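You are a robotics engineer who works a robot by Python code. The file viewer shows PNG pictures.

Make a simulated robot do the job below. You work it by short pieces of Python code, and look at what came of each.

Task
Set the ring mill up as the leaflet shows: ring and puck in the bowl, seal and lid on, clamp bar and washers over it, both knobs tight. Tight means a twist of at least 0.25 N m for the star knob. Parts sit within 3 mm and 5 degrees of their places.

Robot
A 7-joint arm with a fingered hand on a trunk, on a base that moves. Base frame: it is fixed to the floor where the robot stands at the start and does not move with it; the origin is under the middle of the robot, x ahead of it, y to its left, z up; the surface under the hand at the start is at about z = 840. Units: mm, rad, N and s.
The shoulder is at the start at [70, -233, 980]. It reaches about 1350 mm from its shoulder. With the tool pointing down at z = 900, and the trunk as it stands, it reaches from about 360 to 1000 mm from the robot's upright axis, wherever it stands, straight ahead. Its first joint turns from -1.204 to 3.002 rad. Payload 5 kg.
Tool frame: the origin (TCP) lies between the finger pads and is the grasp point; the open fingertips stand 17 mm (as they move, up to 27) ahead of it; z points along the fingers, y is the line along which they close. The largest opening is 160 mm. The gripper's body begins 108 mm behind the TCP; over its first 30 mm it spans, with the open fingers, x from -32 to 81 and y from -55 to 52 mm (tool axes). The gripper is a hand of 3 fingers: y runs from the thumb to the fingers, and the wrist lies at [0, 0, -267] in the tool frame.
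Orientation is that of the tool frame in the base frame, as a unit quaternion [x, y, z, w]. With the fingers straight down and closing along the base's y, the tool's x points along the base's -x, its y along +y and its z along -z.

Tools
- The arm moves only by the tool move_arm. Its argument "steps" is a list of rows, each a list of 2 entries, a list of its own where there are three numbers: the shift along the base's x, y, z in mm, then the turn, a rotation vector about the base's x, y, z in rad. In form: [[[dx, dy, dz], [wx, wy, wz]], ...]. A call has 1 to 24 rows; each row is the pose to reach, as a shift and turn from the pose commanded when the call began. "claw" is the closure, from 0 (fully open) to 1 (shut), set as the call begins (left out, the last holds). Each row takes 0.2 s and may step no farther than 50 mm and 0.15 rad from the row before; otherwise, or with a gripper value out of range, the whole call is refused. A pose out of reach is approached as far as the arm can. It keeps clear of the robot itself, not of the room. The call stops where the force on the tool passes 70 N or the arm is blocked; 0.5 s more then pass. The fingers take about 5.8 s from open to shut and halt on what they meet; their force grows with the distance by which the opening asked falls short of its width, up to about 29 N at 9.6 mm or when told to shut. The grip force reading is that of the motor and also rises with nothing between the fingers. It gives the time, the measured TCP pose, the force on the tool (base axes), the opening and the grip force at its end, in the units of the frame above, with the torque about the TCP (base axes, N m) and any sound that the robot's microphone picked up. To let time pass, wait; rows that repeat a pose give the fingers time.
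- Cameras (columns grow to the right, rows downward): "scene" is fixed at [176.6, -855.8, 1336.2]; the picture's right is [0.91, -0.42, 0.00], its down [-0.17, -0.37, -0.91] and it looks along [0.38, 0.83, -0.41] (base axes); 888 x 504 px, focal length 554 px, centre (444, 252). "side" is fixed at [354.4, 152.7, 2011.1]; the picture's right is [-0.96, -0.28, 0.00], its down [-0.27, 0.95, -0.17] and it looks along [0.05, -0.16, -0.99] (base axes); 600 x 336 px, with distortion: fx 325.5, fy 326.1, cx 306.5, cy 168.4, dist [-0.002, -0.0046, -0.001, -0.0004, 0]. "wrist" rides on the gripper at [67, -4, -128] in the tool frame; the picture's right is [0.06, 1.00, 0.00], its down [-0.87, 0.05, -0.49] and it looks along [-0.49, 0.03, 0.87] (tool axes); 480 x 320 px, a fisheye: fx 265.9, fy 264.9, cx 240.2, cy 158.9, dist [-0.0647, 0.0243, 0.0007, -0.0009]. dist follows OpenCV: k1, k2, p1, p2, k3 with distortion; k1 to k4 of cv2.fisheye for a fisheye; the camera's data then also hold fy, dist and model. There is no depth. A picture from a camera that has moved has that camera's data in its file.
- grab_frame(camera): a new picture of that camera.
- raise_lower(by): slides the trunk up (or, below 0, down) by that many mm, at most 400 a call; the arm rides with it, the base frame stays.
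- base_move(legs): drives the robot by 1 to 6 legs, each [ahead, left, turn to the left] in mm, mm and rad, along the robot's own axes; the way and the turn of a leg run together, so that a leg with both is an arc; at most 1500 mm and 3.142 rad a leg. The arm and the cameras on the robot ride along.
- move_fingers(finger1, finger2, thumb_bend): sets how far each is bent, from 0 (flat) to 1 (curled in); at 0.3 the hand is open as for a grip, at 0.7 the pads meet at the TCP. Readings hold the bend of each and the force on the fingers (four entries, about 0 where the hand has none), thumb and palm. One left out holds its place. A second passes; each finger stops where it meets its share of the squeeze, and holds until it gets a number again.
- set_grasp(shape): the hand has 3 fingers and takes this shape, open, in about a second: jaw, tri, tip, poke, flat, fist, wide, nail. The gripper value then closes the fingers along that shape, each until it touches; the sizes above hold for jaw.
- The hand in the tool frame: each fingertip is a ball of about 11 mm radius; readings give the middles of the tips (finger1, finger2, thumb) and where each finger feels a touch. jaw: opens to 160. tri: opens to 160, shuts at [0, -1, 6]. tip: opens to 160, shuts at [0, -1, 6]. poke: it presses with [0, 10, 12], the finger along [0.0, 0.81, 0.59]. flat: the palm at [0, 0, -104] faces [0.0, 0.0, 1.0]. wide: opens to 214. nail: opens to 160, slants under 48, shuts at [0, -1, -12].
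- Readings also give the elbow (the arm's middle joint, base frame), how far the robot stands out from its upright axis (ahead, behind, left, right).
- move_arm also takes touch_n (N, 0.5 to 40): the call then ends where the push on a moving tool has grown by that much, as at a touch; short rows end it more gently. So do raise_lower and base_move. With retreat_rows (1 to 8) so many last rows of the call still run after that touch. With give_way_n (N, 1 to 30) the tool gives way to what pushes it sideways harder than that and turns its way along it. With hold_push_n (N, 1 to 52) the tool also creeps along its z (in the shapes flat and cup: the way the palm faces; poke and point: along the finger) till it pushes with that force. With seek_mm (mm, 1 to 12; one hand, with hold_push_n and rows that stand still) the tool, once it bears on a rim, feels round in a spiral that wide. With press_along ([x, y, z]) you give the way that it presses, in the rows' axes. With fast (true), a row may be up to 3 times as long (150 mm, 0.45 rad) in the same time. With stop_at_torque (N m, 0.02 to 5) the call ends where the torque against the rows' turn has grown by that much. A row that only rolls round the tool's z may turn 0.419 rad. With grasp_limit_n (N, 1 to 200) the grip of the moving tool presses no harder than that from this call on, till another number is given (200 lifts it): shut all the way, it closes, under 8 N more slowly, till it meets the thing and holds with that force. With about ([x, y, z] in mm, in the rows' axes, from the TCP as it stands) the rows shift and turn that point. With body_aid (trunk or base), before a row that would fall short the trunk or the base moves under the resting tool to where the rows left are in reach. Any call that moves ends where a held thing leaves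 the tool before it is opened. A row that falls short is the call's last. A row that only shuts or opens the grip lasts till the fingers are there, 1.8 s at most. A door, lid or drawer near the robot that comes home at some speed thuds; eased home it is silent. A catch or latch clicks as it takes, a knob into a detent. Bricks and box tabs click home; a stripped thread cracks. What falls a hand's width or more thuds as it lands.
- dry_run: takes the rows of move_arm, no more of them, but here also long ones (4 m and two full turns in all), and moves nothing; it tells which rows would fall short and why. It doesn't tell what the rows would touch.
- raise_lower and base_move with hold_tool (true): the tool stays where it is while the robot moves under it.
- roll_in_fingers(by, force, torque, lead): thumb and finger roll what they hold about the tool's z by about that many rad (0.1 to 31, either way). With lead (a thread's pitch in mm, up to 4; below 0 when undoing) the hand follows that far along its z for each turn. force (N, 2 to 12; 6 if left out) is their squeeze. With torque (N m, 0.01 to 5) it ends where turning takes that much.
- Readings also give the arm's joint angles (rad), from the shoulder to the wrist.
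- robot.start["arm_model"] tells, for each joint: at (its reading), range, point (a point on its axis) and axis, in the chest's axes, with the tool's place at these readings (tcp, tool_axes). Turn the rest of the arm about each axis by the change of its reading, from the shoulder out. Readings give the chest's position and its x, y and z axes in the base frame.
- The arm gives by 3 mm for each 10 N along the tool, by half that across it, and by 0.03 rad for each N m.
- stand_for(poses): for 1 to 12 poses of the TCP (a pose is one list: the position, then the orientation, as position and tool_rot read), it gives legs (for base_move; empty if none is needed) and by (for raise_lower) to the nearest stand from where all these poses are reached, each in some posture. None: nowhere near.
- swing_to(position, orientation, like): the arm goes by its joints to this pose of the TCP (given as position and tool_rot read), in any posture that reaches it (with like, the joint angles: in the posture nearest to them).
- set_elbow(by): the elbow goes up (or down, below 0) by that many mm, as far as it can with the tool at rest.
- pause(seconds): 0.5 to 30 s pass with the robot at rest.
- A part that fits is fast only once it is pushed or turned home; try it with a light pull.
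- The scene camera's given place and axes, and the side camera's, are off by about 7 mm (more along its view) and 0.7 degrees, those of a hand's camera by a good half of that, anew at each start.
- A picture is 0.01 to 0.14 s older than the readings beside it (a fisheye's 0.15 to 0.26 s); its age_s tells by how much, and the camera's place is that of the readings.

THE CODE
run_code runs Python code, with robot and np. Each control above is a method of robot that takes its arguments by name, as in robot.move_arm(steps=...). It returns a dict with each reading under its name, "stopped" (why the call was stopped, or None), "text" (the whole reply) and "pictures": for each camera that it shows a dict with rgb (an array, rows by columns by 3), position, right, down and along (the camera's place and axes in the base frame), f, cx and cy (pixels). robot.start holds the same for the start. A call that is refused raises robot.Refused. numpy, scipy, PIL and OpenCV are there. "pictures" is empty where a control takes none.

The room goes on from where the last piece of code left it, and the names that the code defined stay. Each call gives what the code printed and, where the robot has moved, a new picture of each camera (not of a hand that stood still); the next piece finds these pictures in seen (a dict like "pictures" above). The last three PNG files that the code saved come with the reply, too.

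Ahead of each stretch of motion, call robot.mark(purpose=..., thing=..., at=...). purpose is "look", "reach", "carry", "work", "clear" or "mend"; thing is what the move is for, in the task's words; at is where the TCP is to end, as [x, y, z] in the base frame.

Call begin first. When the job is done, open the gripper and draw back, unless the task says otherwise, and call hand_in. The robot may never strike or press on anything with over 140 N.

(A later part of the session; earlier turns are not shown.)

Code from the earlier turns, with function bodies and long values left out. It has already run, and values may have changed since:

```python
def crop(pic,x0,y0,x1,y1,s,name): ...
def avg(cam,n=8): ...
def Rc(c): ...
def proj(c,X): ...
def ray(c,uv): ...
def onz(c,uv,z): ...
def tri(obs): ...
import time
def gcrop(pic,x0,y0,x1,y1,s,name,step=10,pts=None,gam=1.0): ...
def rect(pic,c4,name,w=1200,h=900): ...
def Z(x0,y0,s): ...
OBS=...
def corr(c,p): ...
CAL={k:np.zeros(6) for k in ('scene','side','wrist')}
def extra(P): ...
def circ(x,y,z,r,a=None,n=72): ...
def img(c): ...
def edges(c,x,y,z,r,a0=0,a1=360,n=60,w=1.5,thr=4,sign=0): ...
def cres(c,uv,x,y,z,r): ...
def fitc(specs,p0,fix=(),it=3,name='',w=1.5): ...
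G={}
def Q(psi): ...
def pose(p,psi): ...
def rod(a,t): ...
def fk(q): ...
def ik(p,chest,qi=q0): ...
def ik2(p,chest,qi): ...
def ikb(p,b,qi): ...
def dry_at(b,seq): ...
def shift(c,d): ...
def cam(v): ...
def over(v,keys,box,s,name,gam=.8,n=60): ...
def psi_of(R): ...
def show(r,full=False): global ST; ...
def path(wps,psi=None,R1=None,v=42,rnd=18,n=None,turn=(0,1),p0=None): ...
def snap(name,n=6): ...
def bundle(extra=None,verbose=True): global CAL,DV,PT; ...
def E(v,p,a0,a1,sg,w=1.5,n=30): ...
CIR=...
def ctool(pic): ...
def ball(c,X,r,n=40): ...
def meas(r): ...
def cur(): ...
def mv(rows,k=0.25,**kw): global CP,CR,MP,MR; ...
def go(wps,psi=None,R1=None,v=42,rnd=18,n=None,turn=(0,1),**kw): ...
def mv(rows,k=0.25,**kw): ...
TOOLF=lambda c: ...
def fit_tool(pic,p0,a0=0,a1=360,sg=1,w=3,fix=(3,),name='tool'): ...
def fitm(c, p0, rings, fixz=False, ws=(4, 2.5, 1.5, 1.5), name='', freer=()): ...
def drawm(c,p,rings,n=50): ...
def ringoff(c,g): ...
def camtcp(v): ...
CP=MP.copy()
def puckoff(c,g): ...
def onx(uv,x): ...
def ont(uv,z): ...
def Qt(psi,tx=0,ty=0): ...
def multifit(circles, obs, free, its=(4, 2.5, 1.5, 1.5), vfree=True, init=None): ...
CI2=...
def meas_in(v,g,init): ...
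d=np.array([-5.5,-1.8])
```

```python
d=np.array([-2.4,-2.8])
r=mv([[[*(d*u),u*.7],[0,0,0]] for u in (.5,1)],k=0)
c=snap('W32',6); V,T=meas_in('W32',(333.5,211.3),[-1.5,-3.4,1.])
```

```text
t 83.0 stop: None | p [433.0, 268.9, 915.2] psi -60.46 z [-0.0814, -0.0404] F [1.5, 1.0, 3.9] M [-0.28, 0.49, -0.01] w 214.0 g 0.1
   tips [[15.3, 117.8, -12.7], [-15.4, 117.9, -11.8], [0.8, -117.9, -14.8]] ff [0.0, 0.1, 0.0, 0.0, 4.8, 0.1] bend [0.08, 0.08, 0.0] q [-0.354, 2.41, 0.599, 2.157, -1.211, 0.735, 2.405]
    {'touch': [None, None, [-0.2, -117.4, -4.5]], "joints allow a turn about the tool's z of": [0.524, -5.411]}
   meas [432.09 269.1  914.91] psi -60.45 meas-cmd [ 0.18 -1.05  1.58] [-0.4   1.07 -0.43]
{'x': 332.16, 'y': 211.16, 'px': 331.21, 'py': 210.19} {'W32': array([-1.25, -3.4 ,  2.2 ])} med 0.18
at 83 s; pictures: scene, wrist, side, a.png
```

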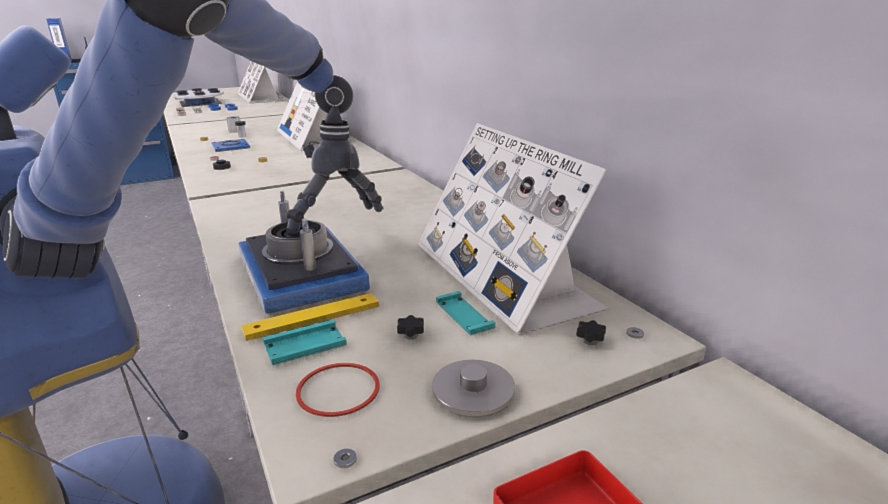

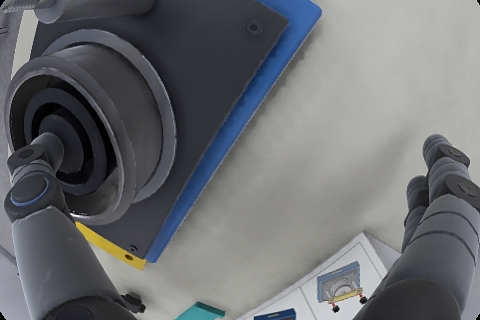

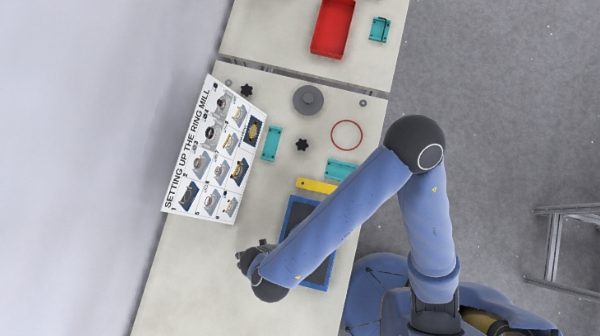

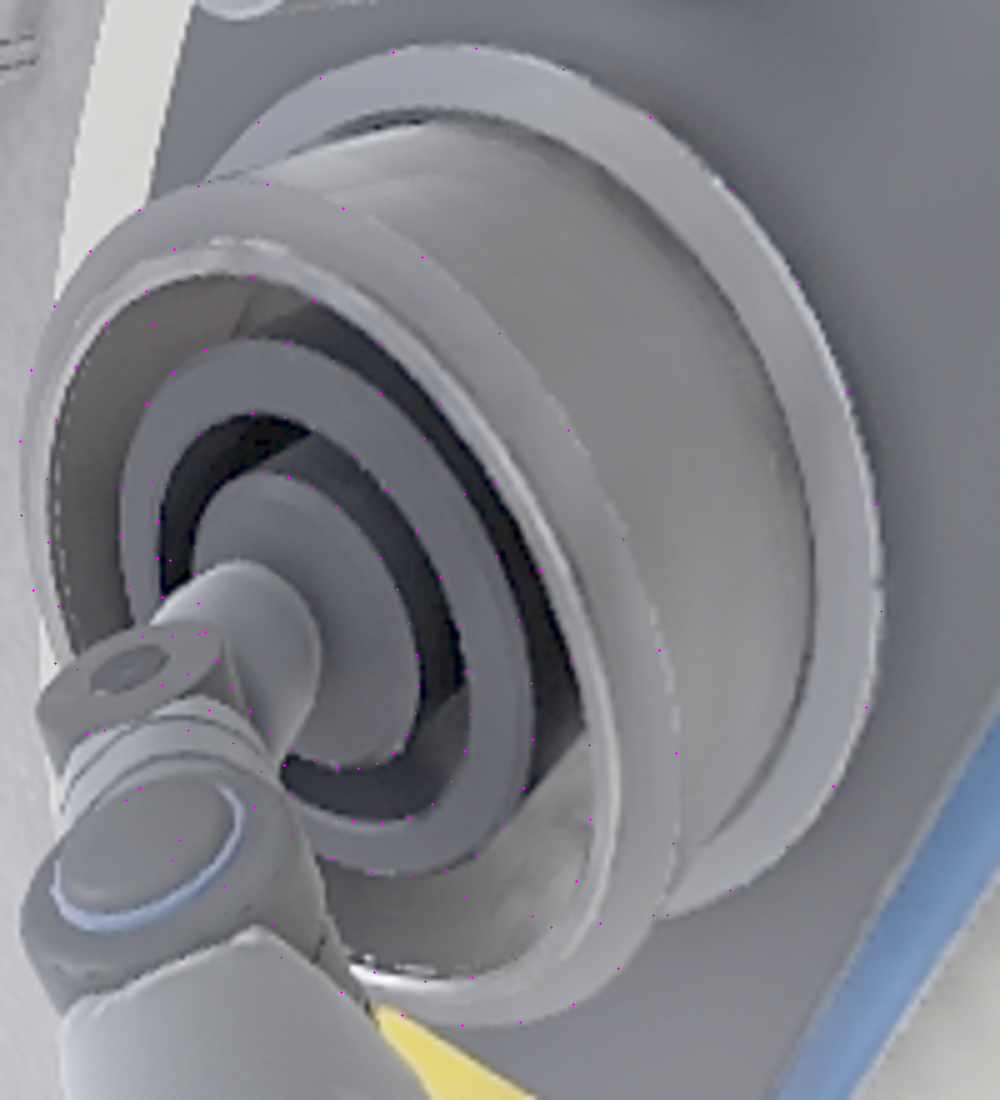

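```python
d=np.array([4.6,2.8])
r=mv([[[*(d*u),u*.3],[0,0,0]] for u in (.35,.65,.85,1)],k=0)
c=snap('W33',6); V,T=meas_in('W33',(332.8,211),[-1.2,-3.5,1.8])
```

```text
t 84.0 stop: None | p [435.0, 271.2, 913.8] psi -60.61 z [-0.0747, -0.0327] F [-1.5, 1.1, 3.1] M [-0.18, 0.35, -0.11] w 213.5 g 0.1
   tips [[15.3, 117.8, -12.7], [-15.4, 117.9, -11.8], [-0.1, -120.0, -16.2]] ff [0.0, 0.0, 0.0, 0.0, 3.5, 0.0] bend [0.08, 0.08, 0.0] q [-0.358, 2.41, 0.6, 2.154, -1.206, 0.728, 2.409]
    {'touch': [None, None, [0.3, -119.3, -5.7]], "joints allow a turn about the tool's z of": [0.524, -5.411]}
   meas [434.3  271.07 913.69] psi -60.56 meas-cmd [-2.21 -1.88  0.05] [-0.06  0.64 -0.54]
{'x': 332.25, 'y': 211.19, 'px': 330.95, 'py': 209.87} {'W33': array([-0.9 , -3.88,  2.17])} med 0.18
at 84 s; pictures: scene, wrist, side, a.png
```

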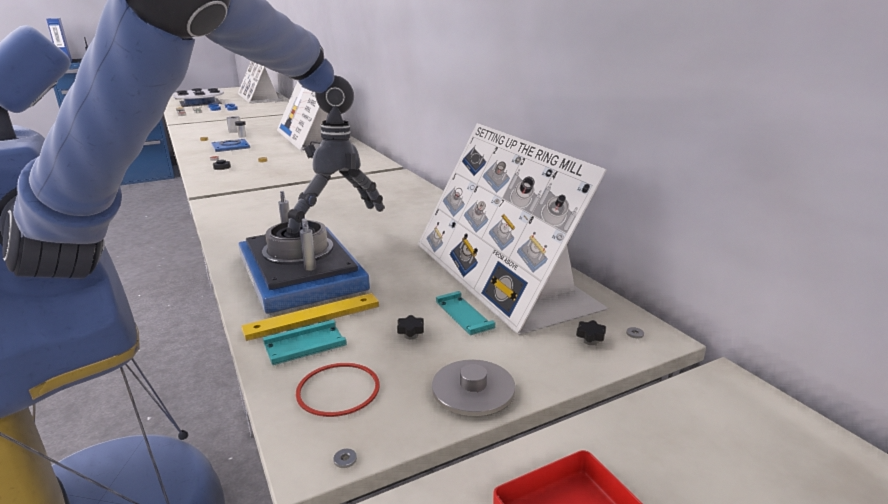

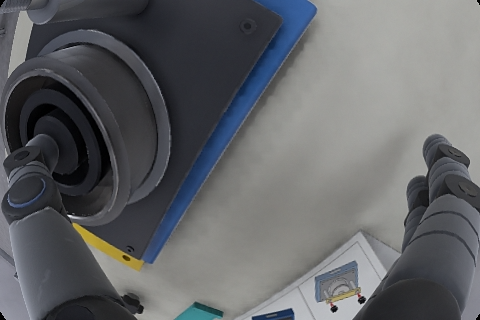

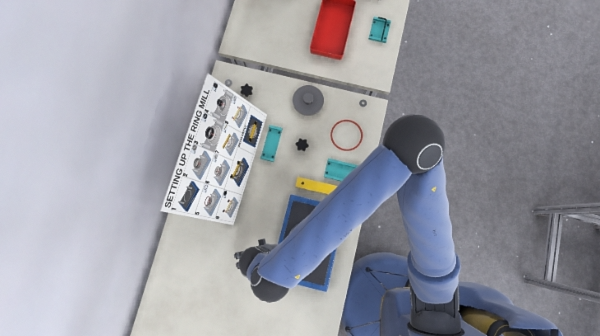

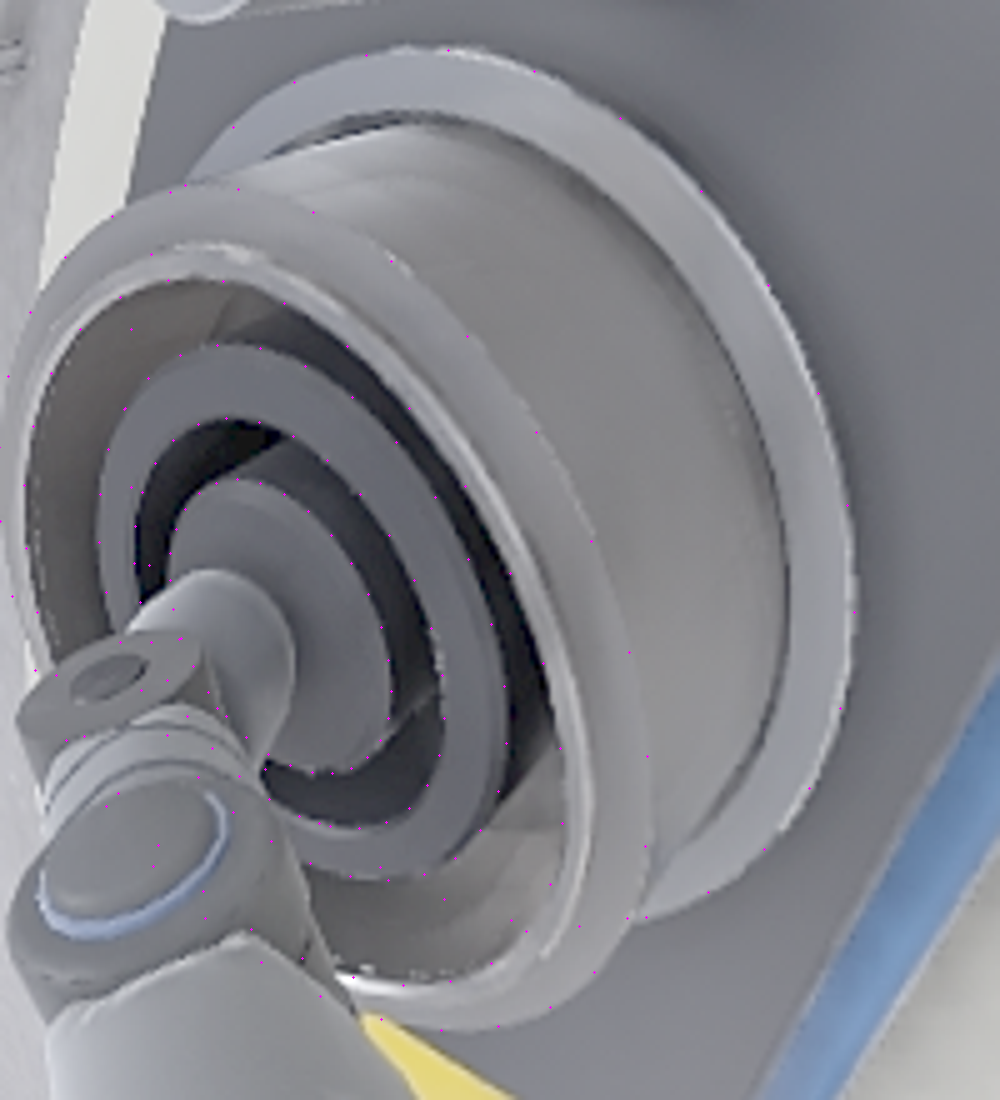

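```python
d=np.array([1.0,2.0])
r=mv([[[*(d*u),0],[0,0,0]] for u in (.5,1)],k=0)
c=snap('W34',6); V,T=meas_in('W34',(332.5,210.8),[-1.2,-3.5,1.8])
```

```text
t 84.9 stop: None | p [436.7, 273.9, 914.2] psi -60.30 z [-0.0756, -0.0346] F [-0.9, -1.8, 4.1] M [-0.22, 0.37, 0.07] w 214.0 g 0.0
   tips [[15.3, 117.8, -12.7], [-15.4, 117.9, -11.8], [-0.1, -120.0, -16.2]] ff [0.0, 0.0, 0.1, 0.0, 3.8, 0.0] bend [0.08, 0.08, 0.0] q [-0.363, 2.416, 0.602, 2.149, -1.203, 0.728, 2.409]
    {'touch': [None, None, [0.1, -118.8, -6.3]], "joints allow a turn about the tool's z of": [0.524, -5.411]}
   meas [436.64 273.71 914.06] psi -60.26 meas-cmd [-0.87 -1.24  0.42] [-0.09  0.72 -0.25]
{'x': 332.17, 'y': 211.18, 'px': 331.03, 'py': 209.96} {'W34': array([-1.5 , -3.86,  1.26])} med 0.17
at 85 s; pictures: scene, wrist, side, a.png
```

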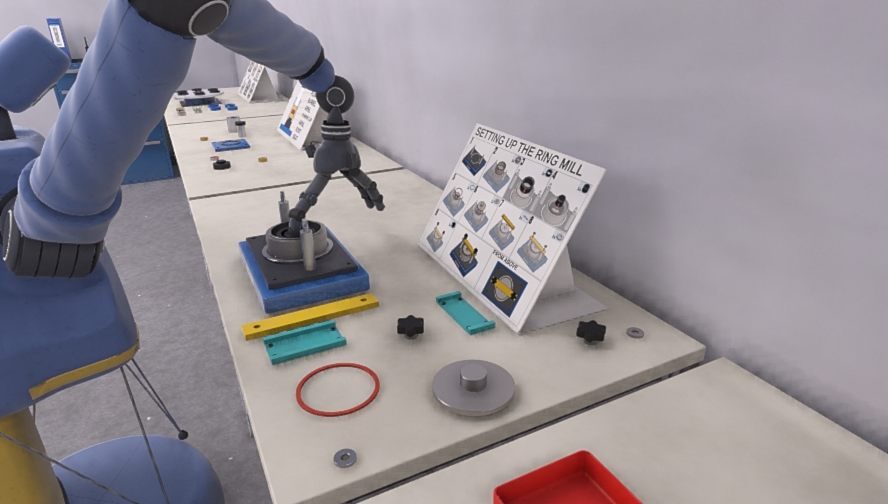

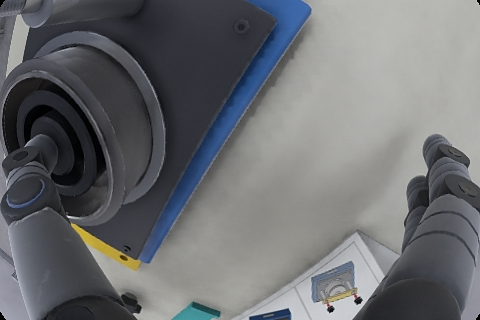

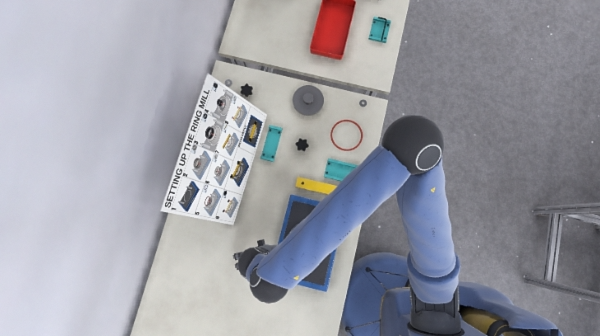

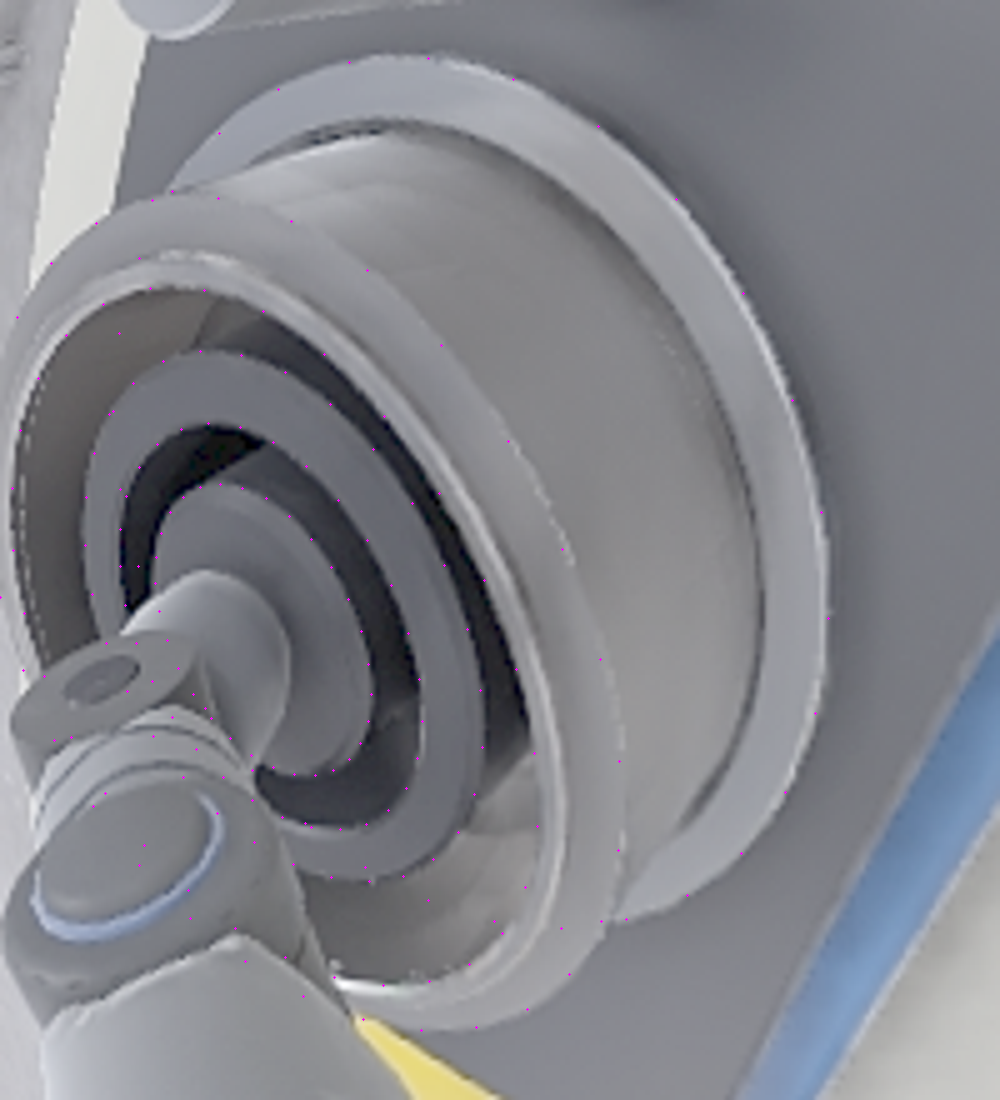

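```python
d=np.array([2.2,0.1])
r=mv([[[*(d*u),0],[0,0,0]] for u in (.5,1)],k=0)
c=snap('W35',6); V,T=meas_in('W35',(332.5,210.8),[-1.2,-3.5,1.8])
```

```text
t 85.7 stop: None | p [439.1, 274.9, 915.5] psi -60.46 z [-0.0739, -0.0356] F [-2.5, 1.0, 4.2] M [-0.22, 0.44, -0.05] w 214.0 g 0.1
   tips [[15.3, 117.8, -12.7], [-15.4, 117.9, -11.8], [-0.2, -119.4, -14.7]] ff [0.1, 0.0, 0.0, 0.0, 4.3, 0.0] bend [0.08, 0.08, 0.0] q [-0.365, 2.417, 0.602, 2.143, -1.203, 0.73, 2.407]
    {'touch': [None, None, [-0.9, -118.2, -5.5]], "joints allow a turn about the tool's z of": [0.524, -5.411]}
   meas [438.98 273.48 915.59] psi -60.44 meas-cmd [-0.73 -1.56  1.95] [-0.16  0.67 -0.42]
{'x': 332.19, 'y': 211.2, 'px': 331.08, 'py': 210.09} {'W35': array([-2.69, -1.97,  0.7 ])} med 0.18
at 86 s; pictures: scene, wrist, side, a.png
```

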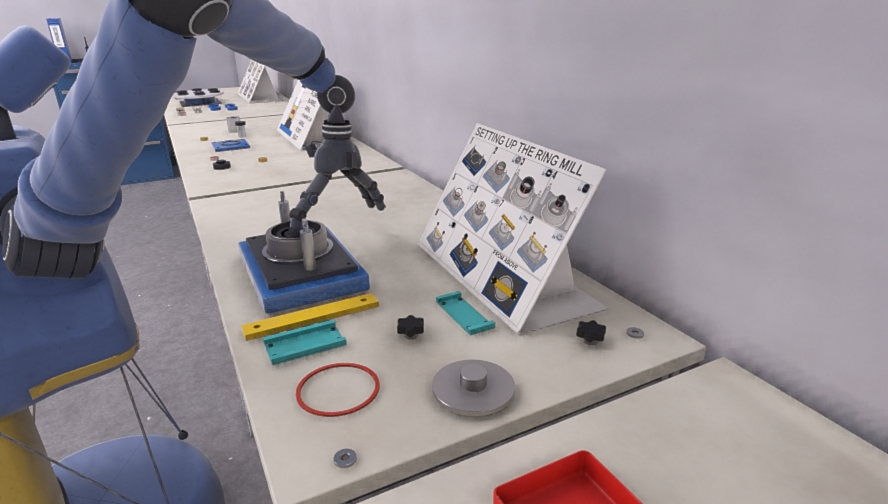

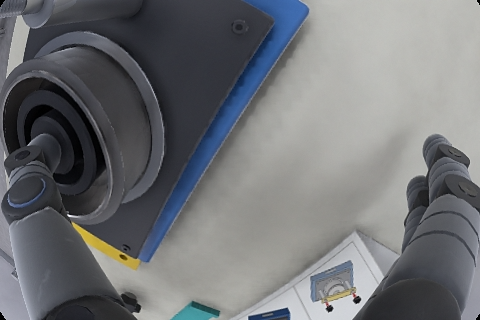

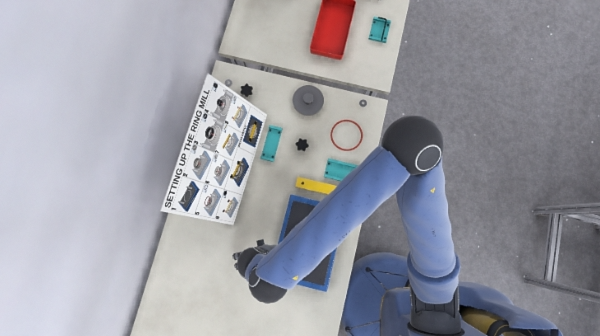

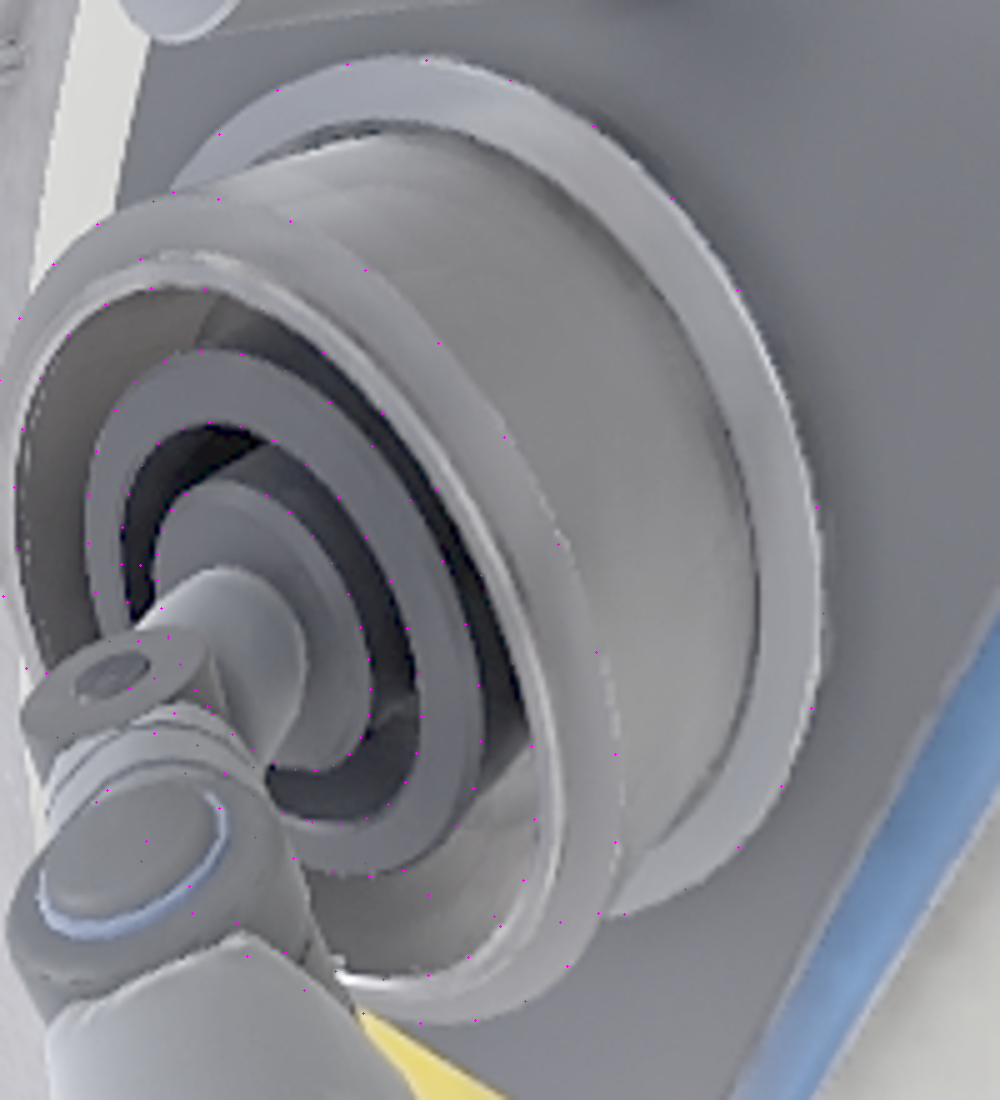

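```python
d=np.array([2.2,1.4])
r=mv([[[0,0,-2.3],[0,0,0]]]+[[[*(d*u),-2.8],[0,0,0]] for u in (.5,1)],k=0)
c=snap('W36',6); V,T=meas_in('W36',(332.5,210.8),[-1.5,-3,1.5])
```

```text
t 86.7 stop: None | p [442.1, 276.0, 911.3] psi -60.46 z [-0.0841, -0.0412] F [-2.9, -2.0, 6.8] M [-0.38, 0.64, -0.02] w 214.0 g 0.2
   tips [[15.3, 117.8, -12.7], [-15.4, 117.9, -11.8], [0.2, -120.0, -15.8]] ff [0.0, 0.1, 0.1, 0.1, 6.9, 0.0] bend [0.08, 0.08, 0.0] q [-0.375, 2.426, 0.6, 2.136, -1.201, 0.733, 2.405]
    {'touch': [None, None, [-0.3, -119.5, -6.5]], "joints allow a turn about the tool's z of": [0.524, -5.411]}
   meas [441.33 275.1  911.45] psi -60.43 meas-cmd [-0.58 -1.34  0.61] [-0.42  1.19 -0.42]
{'x': 332.13, 'y': 211.17, 'px': 331.56, 'py': 210.38} {'W36': array([-2.03, -2.52,  2.29])} med 0.20
at 87 s; pictures: scene, wrist, side, a.png
```

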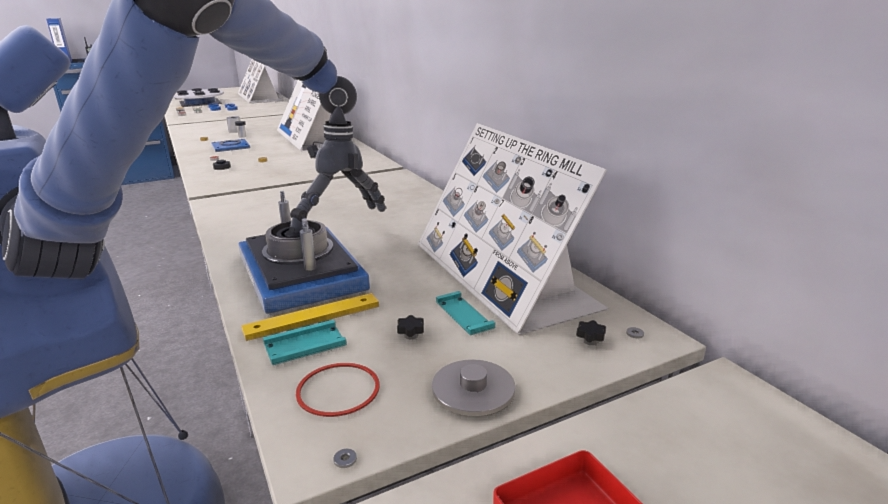

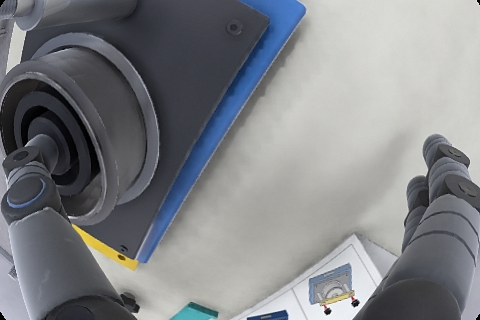

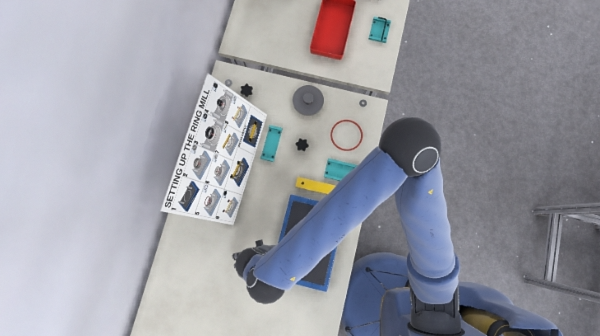

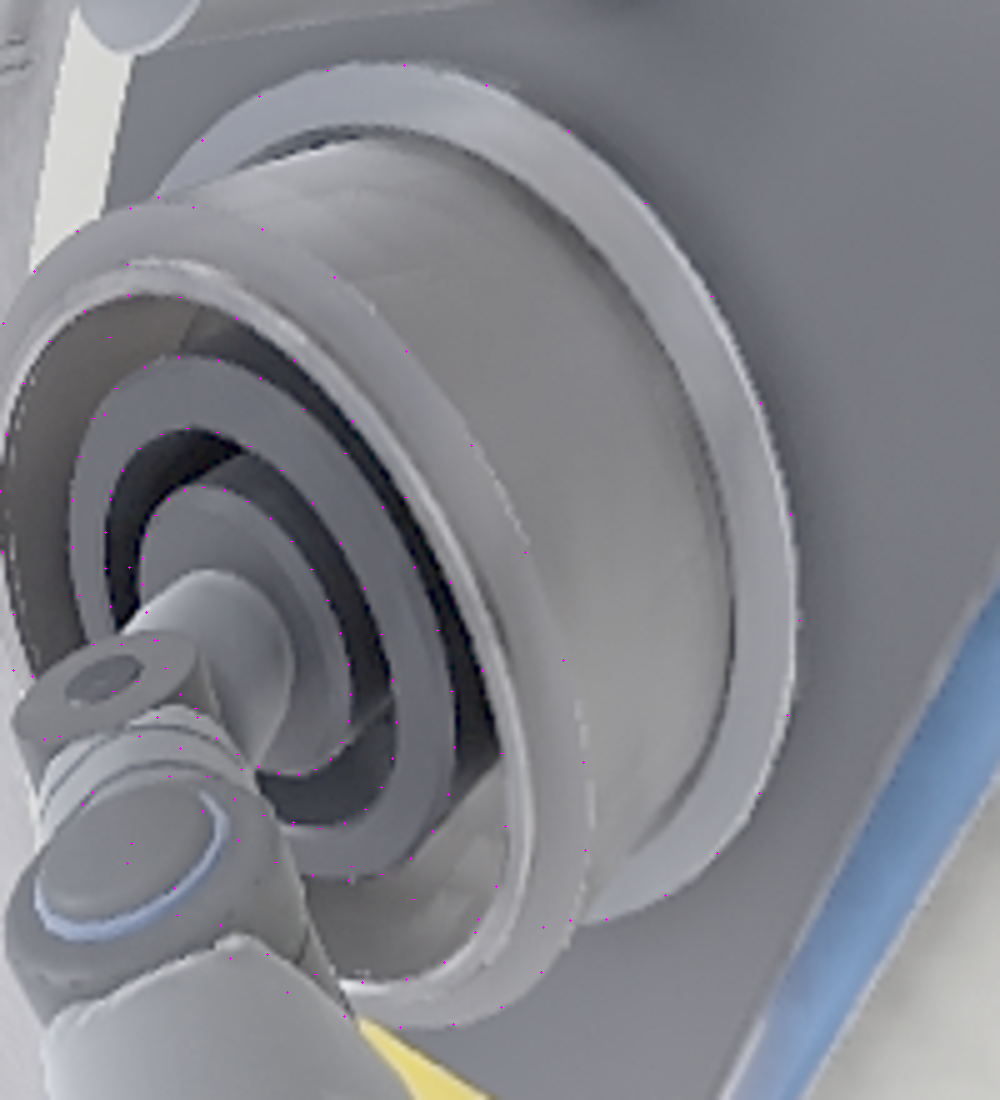

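```python
d=np.array([1.1,.4])
r=mv([[[*d,0],[0,0,0]],[[*d,1],[0,0,0]],[[*d,6],[0,0,0]],[[*d,22],[0,0,0]],[[*d,45],[0,0,0]],[[*d,58],[0,0,0]]],k=.3)
c=snap('W37',6); V,T=meas_in('W37',(332.8,210.8),[-1.2,-3,1.5])
```

```text
t 88.4 stop: None | p [440.8, 274.4, 968.9] psi -60.40 z [-0.0617, -0.0265] F [-0.3, -0.1, 0.5] M [0.0, -0.02, 0.01] w 214.0 g 0.1
   tips [[15.3, 117.8, -12.7], [-15.2, 119.1, -12.3], [0.4, -119.7, -15.0]] ff [0.1, 0.1, 0.1, 0.1, 0.0, 0.0] bend [0.08, 0.08, 0.0] q [-0.305, 2.44, 0.616, 2.093, -1.257, 0.803, 2.349]
    {"joints allow a turn about the tool's z of": [0.698, -5.236]}
   meas [440.44 274.4  968.7 ] psi -60.40 meas-cmd [-2.57 -2.44 -0.14] [ 0.36 -0.03 -0.38]
{'x': 332.2, 'y': 210.97, 'px': 333.36, 'py': 211.7} {'W37': array([-0.45, -2.53, -0.73])} med 0.14
at 88 s; pictures: scene, wrist, side, a.png
```

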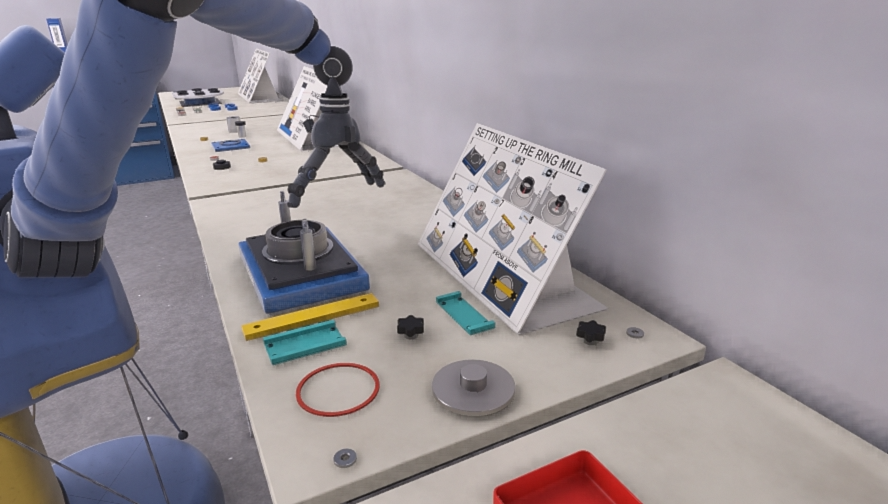

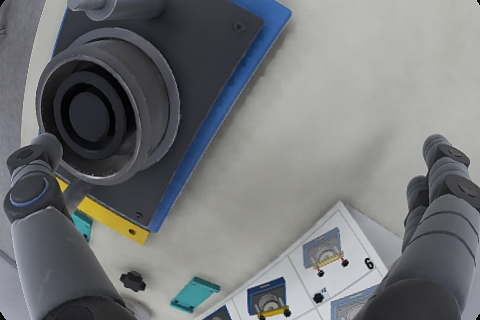

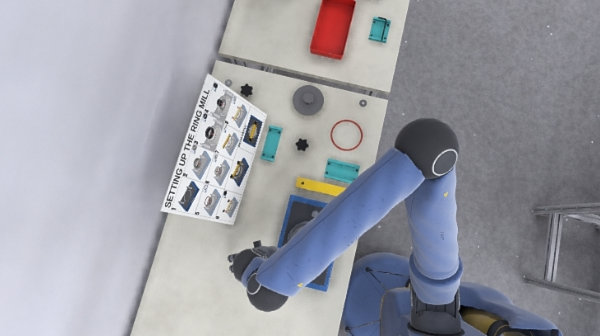

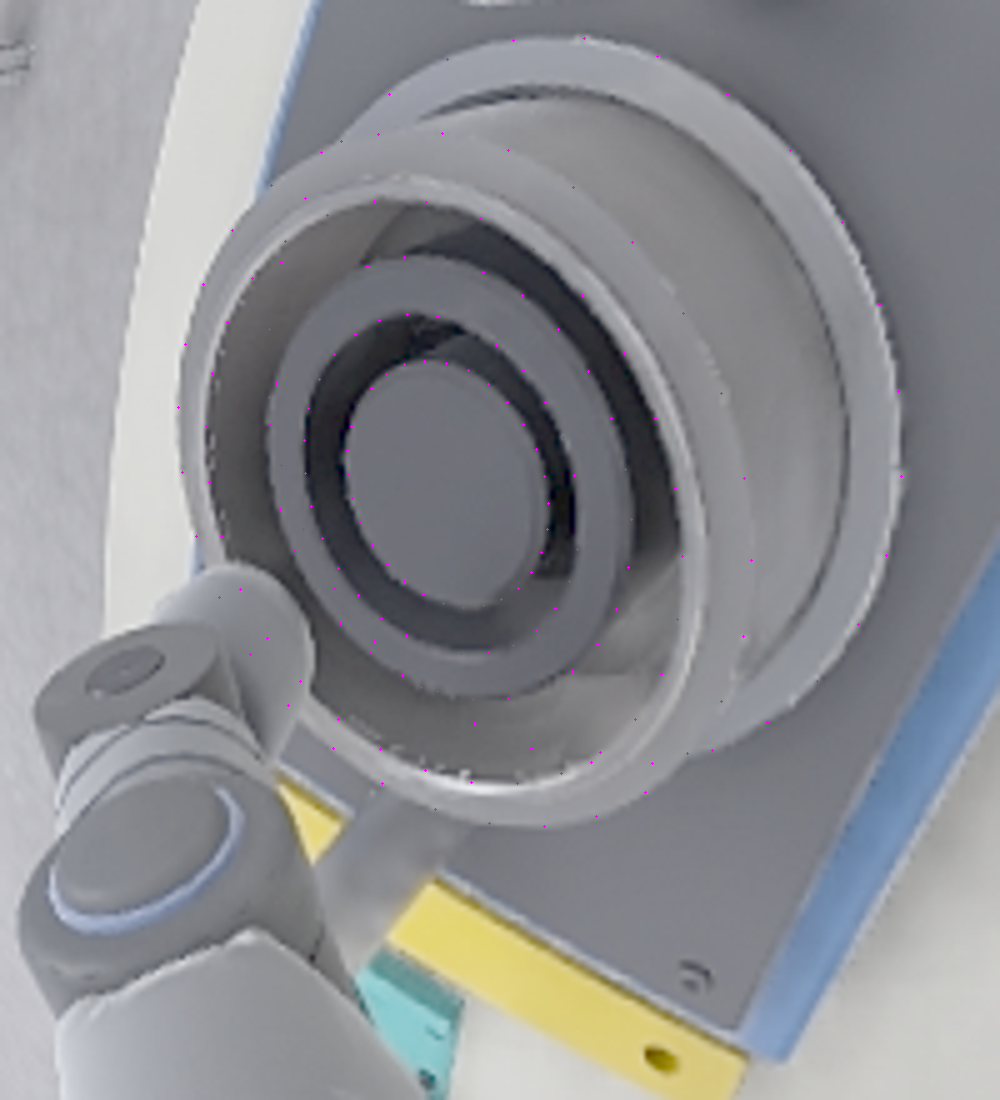

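```python
c=cam('W37'); q=dict(c); q['position']=c['position']+T['W37']
gcrop(q,90,0,400,320,4,'a.png',gam=.6,pts=proj(q,[PT[n] for n in PT]),step=0)
c=cam('W15'); gcrop(c,60,0,380,300,4,'b.png',gam=.6,pts=proj(c,[PT[n] for n in PT]),step=0);
```

```text
at 88 s; pictures: a.png, b.png
```

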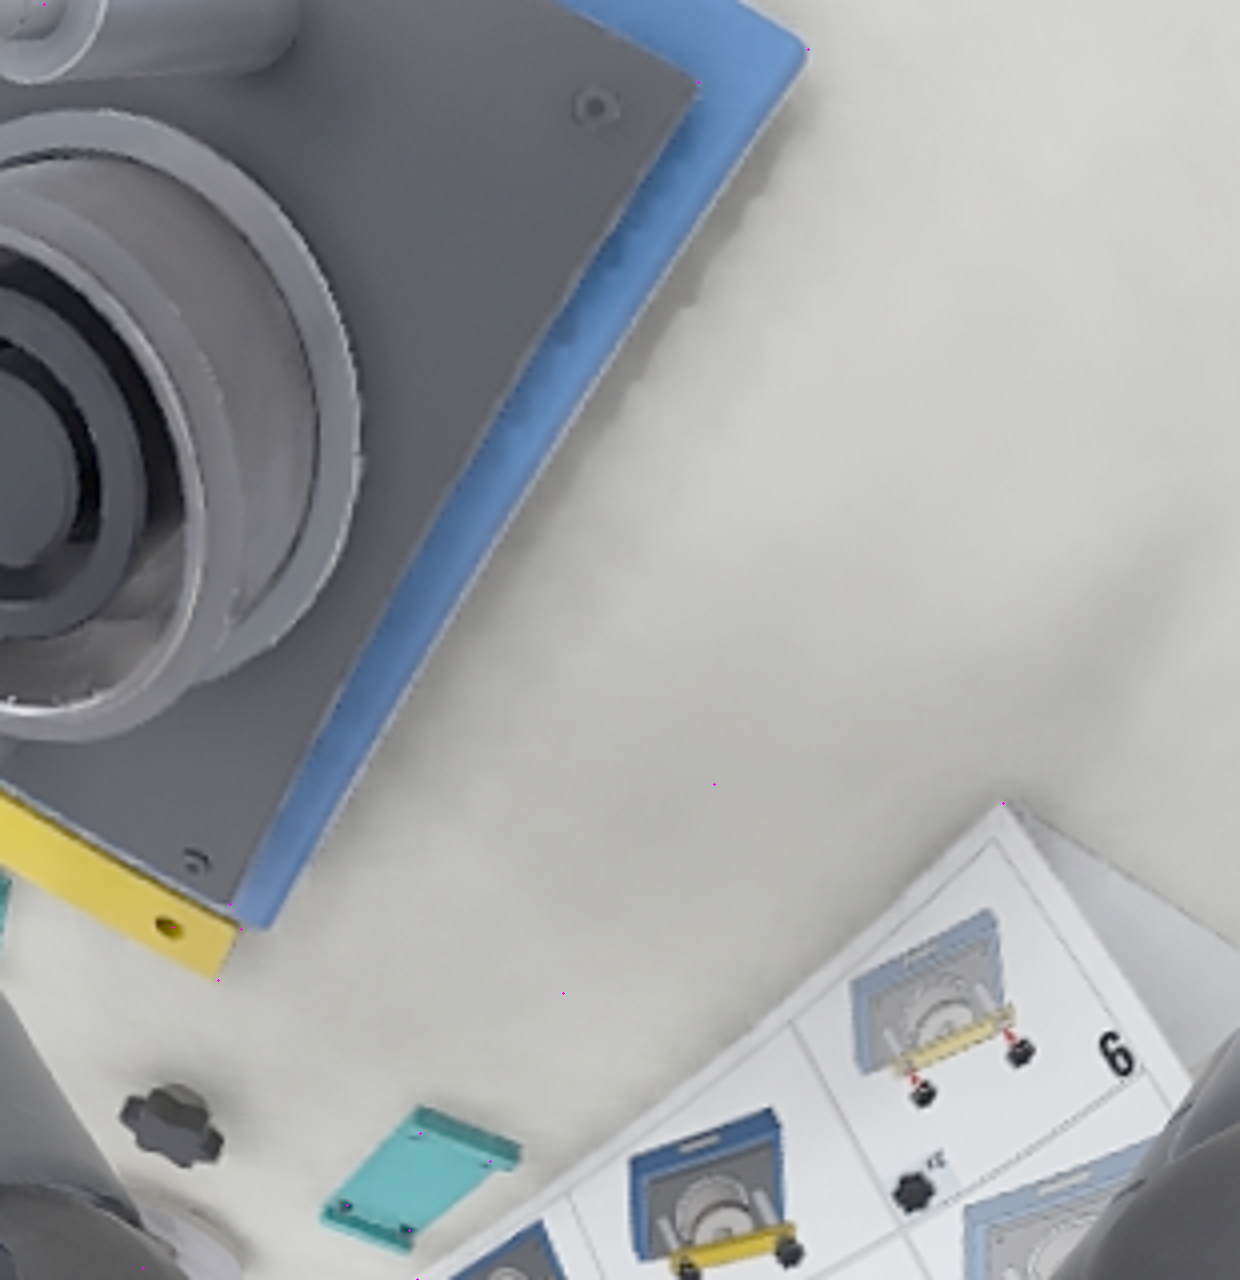

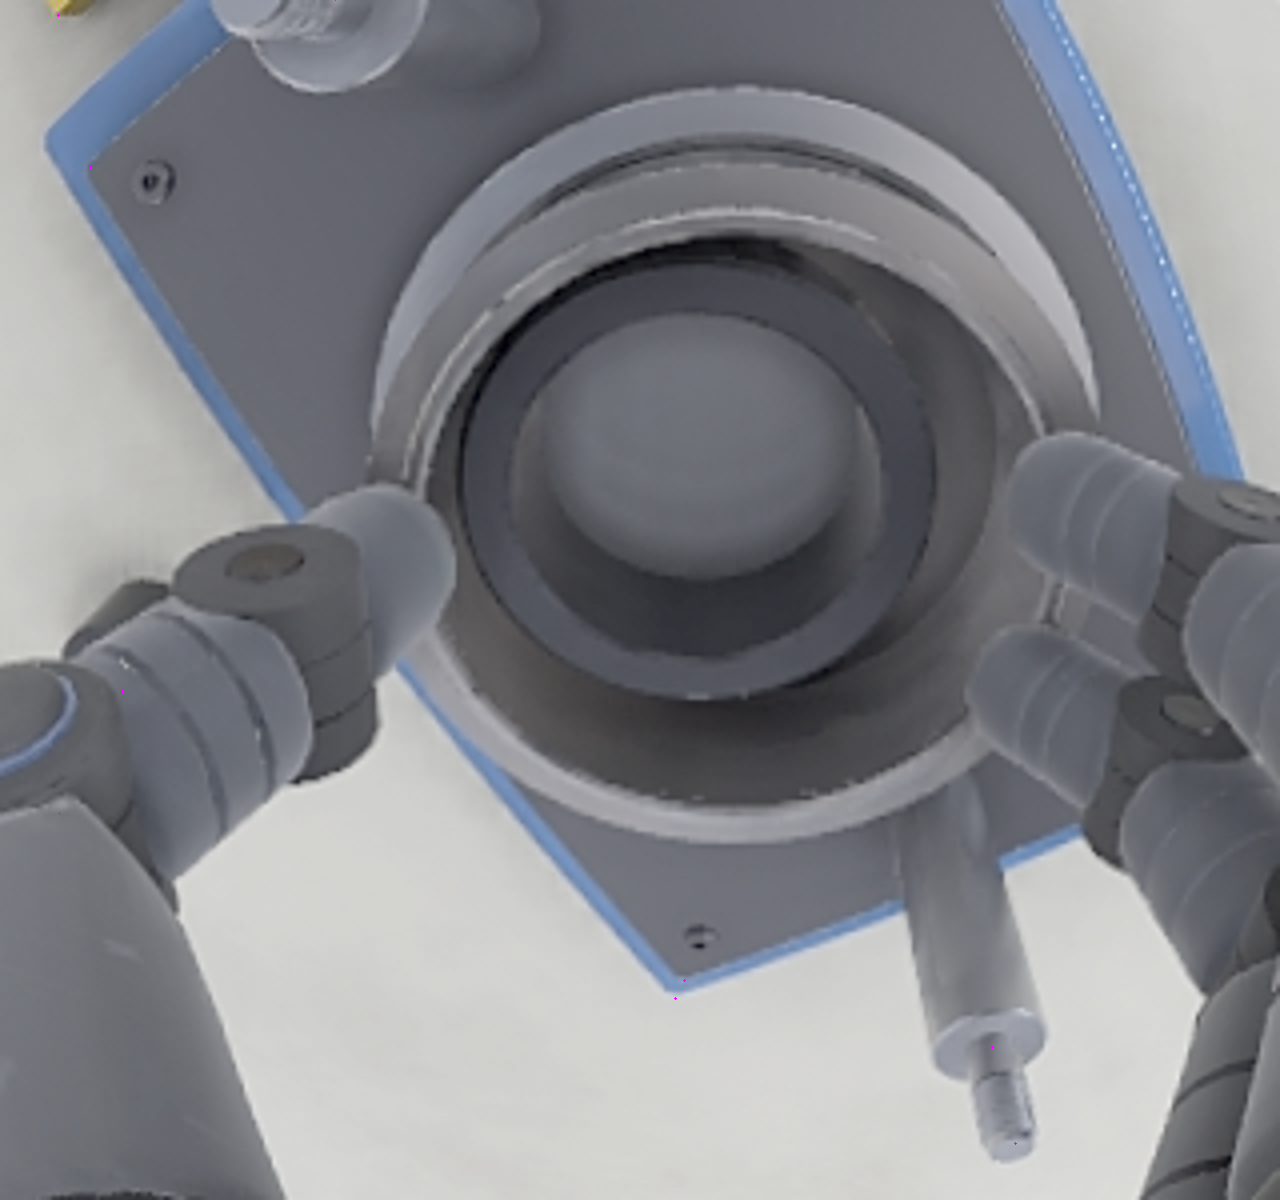

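```python
wa=Z(90,0,4); wb=Z(60,0,4)
OBS['sc4']={'W37':wa(595,107),'W15':wb(699,943),'W2':Z(320,0,8)(662,381),'W3':Z(0,0,3.2)(1153,231),'W6':Z(90,0,4)(307,905),'W25':None}
OBS['sc4'].pop('W25'); OBS['sc4']['W12']=Z(120,10,4)(441,906); OBS['sc4']['W16']=Z(120,10,4)(483,971); OBS['sc4']['W23']=Z(120,10,4)(458,880)
OBS['sc1']={'W37':wa(194,865),'W15':wb(151,183),'W9':Z(170,0,5)(1145,319)}
for n,uv in {'barA':(169,927),'barc1':(217,980),'leafc2':(1003,801),'t2c':(345,1208),'t2d':(407,1231),'bl4':(810,47),'pl4':(699,85)}.items(): OBS[n]['W37']=wa(*uv)
OBS['postL']['W15']=wb(989,1044); OBS['studL']['W15']=wb(1010,1146); OBS['postL']['W6']=Z(90,0,4)(593,1132); OBS['studL']['W6']=Z(90,0,4)(590,1243)
OBS['pl1']['W15']=wb(88,170); OBS['pl1']['W9']=Z(170,0,5)(1022,255); OBS['leafc2']['W9']=Z(170,0,5)(290,1186)
def tc(v,t): q=dict(cam(v)); q['position']=q['position']+np.array(t); return q
G['lip2']=np.array([333.7,211,940,48.6]); CIR['lip2']={}
for v,(l,s_,t) in {'W8':((0,360),(-140,-40),[-.4,1,0]),'W15':((165,325),(170,315),[-.4,0,0]),'W12':((165,320),(170,315),[.8,0,0]),'W16':((170,320),(170,315),[0,0,0]),'W23':((165,320),(170,315),[1,0,1]),'W37':((-130,190),(-40,100),[-.45,-2.5,-.7]),'W6':(None,(-150,-35),[0,.5,0])}.items():
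    if v=='W8': continue
    if l: CIR['lip2'][v]=edges(tc(v,t),*G['lip2'],a0=l[0],a1=l[1],sign=1,w=2.5,n=30)
    CIR['seatO'][v]=edges(tc(v,t),333.4,210.8,899,69.8,a0=s_[0],a1=s_[1],sign=-1,w=2.5,n=30)
CIR['bowlI'].pop('W3')
t0=time.time(); bundle(extra,False); print(time.time()-t0)
print({k:PT[k] for k in('postR','postL','studR','studL','barA','barB','tabc','washNear','washFar','lidtop','pl1')})
G['sealO']=fitc([('S',-20,160,1),('D',0,360,1),('W0',-30,30,1)],[303.5,-196,844,59.5],name='sealO',w=2)
G['sealI']=fitc([('S',160,340,-1),('D',0,360,-1),('W0',-25,25,-1)],[303.5,-196,844,53],name='sealI',w=2)
```

```text
scene [ -1.18 -11.47   1.94] [ 0.26  0.2  -0.72]
side [ 0.27 -2.24  1.86] [0.3  0.06 0.04]
wrist [ 0.57 -0.94  3.72] [0.29 0.23 0.18]
sd wrist [0.41 0.45 1.25] [0.09 0.1  0.11]
W0 [ 0.88  0.81 -0.33] [-0.03 -0.   -0.08]
W1 [-1.08  1.79  1.53] [ 0.03 -0.03 -0.1 ]
W2 [ 0.5  -0.28 -1.63] [-0.02 -0.04  0.04]
W3 [ 0.3  -0.66  0.05] [-0.01  0.   -0.02]
W6 [0.08 0.64 0.58] [ 0.03 -0.05  0.09]
W9 [ 0.14  1.08 -0.88] [0.02 0.   0.04]
W12 [ 0.09 -0.41  0.22] [-0.12  0.03  0.01]
W15 [-0.84 -1.05 -0.12] [ 0.22 -0.02 -0.02]
W16 [-0.01 -0.52  0.32] [0.04 0.05 0.02]
W23 [0.65 0.27 0.2 ] [-0.06 -0.02 -0.01]
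W37 [-0.12 -0.61 -0.36] [ 0.05  0.01 -0.03]
bowlI [535.88 340.79 887.36  48.33] {'W2': 0.11, 'S': 0.14, 'D': 0.1, 'W1': 0.18}
seatO [333.85 211.71 897.14  69.64] {'S': 0.2, 'D': 0.11, 'W1': 0.15, 'W15': 0.39, 'W12': 0.24, 'W16': 0.22, 'W23': 0.16, 'W37': 0.2, 'W6': 0.2}
lip2 [333.94 211.79 938.46  49.05] {'W15': 0.57, 'W12': 0.24, 'W16': 0.49, 'W23': 0.3, 'W37': 0.24}
17.49283719062805
{'postR': array([338.01, 117.45, 965.9 ]), 'postL': array([329.78, 306.4 , 965.74]), 'studR': array([338.4 , 118.16, 988.49]), 'studL': array([329.79, 305.46, 989.39]), 'barA': array([409.33,  20.48, 852.71]), 'barB': array([220.3 ,  11.15, 852.74]), 'tabc': array([ 864.35, -344.22,  839.64]), 'washNear': array([ 276.98, -332.07,  844.72]), 'washFar': array([ 786.69, -268.33,  844.7 ]), 'lidtop': array([ 477.36, -283.64,  873.12]), 'pl1': array([421.86,  92.04, 888.94])}
sealO [ 303.86 -195.96  843.46   59.64] n [60, 60, 55] med 0.1
sealI [ 304.27 -195.47  843.38   52.94] n [60, 60, 48] med 0.1
at 88 s; pictures: none, as the robot has not moved
```

```python
CP=(CP+2*MP)/3
SE=np.array([304.0,-195.8]); yh=Q(-60).apply([0,1,0])[:2]; tg=SE+(56.3+.3)*yh
robot.mark(purpose="reach",thing="seal",at=[*tg,842])
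r=show(robot.set_grasp(shape='nail'))
rows=path([[465,120,975],[420,-60,960],[*tg,915],[*tg,872]],psi=-60,v=27,rnd=25); print(len(rows))
r=mv(rows,claw=1-19/160,grasp_limit_n=200)
c=snap('W38')
cs=corr(avg('scene',6),CAL['scene']); gcrop(cs,290,220,470,425,6,'b.png',gam=.6,step=0); gcrop(c,40,20,440,260,3,'a.png',gam=.6,step=0);
```

```text
t 89.3 stop: None | p [440.7, 274.4, 968.6] psi -60.56 z [-0.0627, -0.0282] F [0.1, 0.2, -0.2] M [0.04, 0.02, -0.01] w 159.8 g 0.1
   tips [[15.6, 91.3, 5.9], [-15.2, 94.0, 5.4], [1.1, -93.2, 4.3]] ff [0.0, 0.0, 0.0, 0.0, 0.0, 0.0] bend [0.29, 0.28, 0.19] q [-0.307, 2.44, 0.616, 2.093, -1.257, 0.805, 2.349]
22
t 94.5 stop: None | p [356.5, -167.4, 872.3] psi -60.26 z [0.002, 0.0035] F [0.2, -0.4, 0.4] M [0.01, 0.01, 0.01] w 19.8 g 0.1
   tips [[14.4, 20.1, -11.2], [-14.9, 20.3, -11.8], [-0.6, -21.9, -13.9]] ff [0.0, 0.1, 0.1, 0.0, 0.0, 0.0] bend [0.71, 0.71, 0.56] q [0.403, 2.313, -0.553, 2.033, -1.201, 0.572, 1.524]
    {"joints allow a turn about the tool's z of": [1.396, -4.538]}
   meas [ 355.47 -167.75  872.  ] psi -60.21 meas-cmd [ 2.45 -0.25 -0.  ] [ 0.16 -0.15 -0.21]
at 95 s; pictures: scene, wrist, side, b.png, a.png
```

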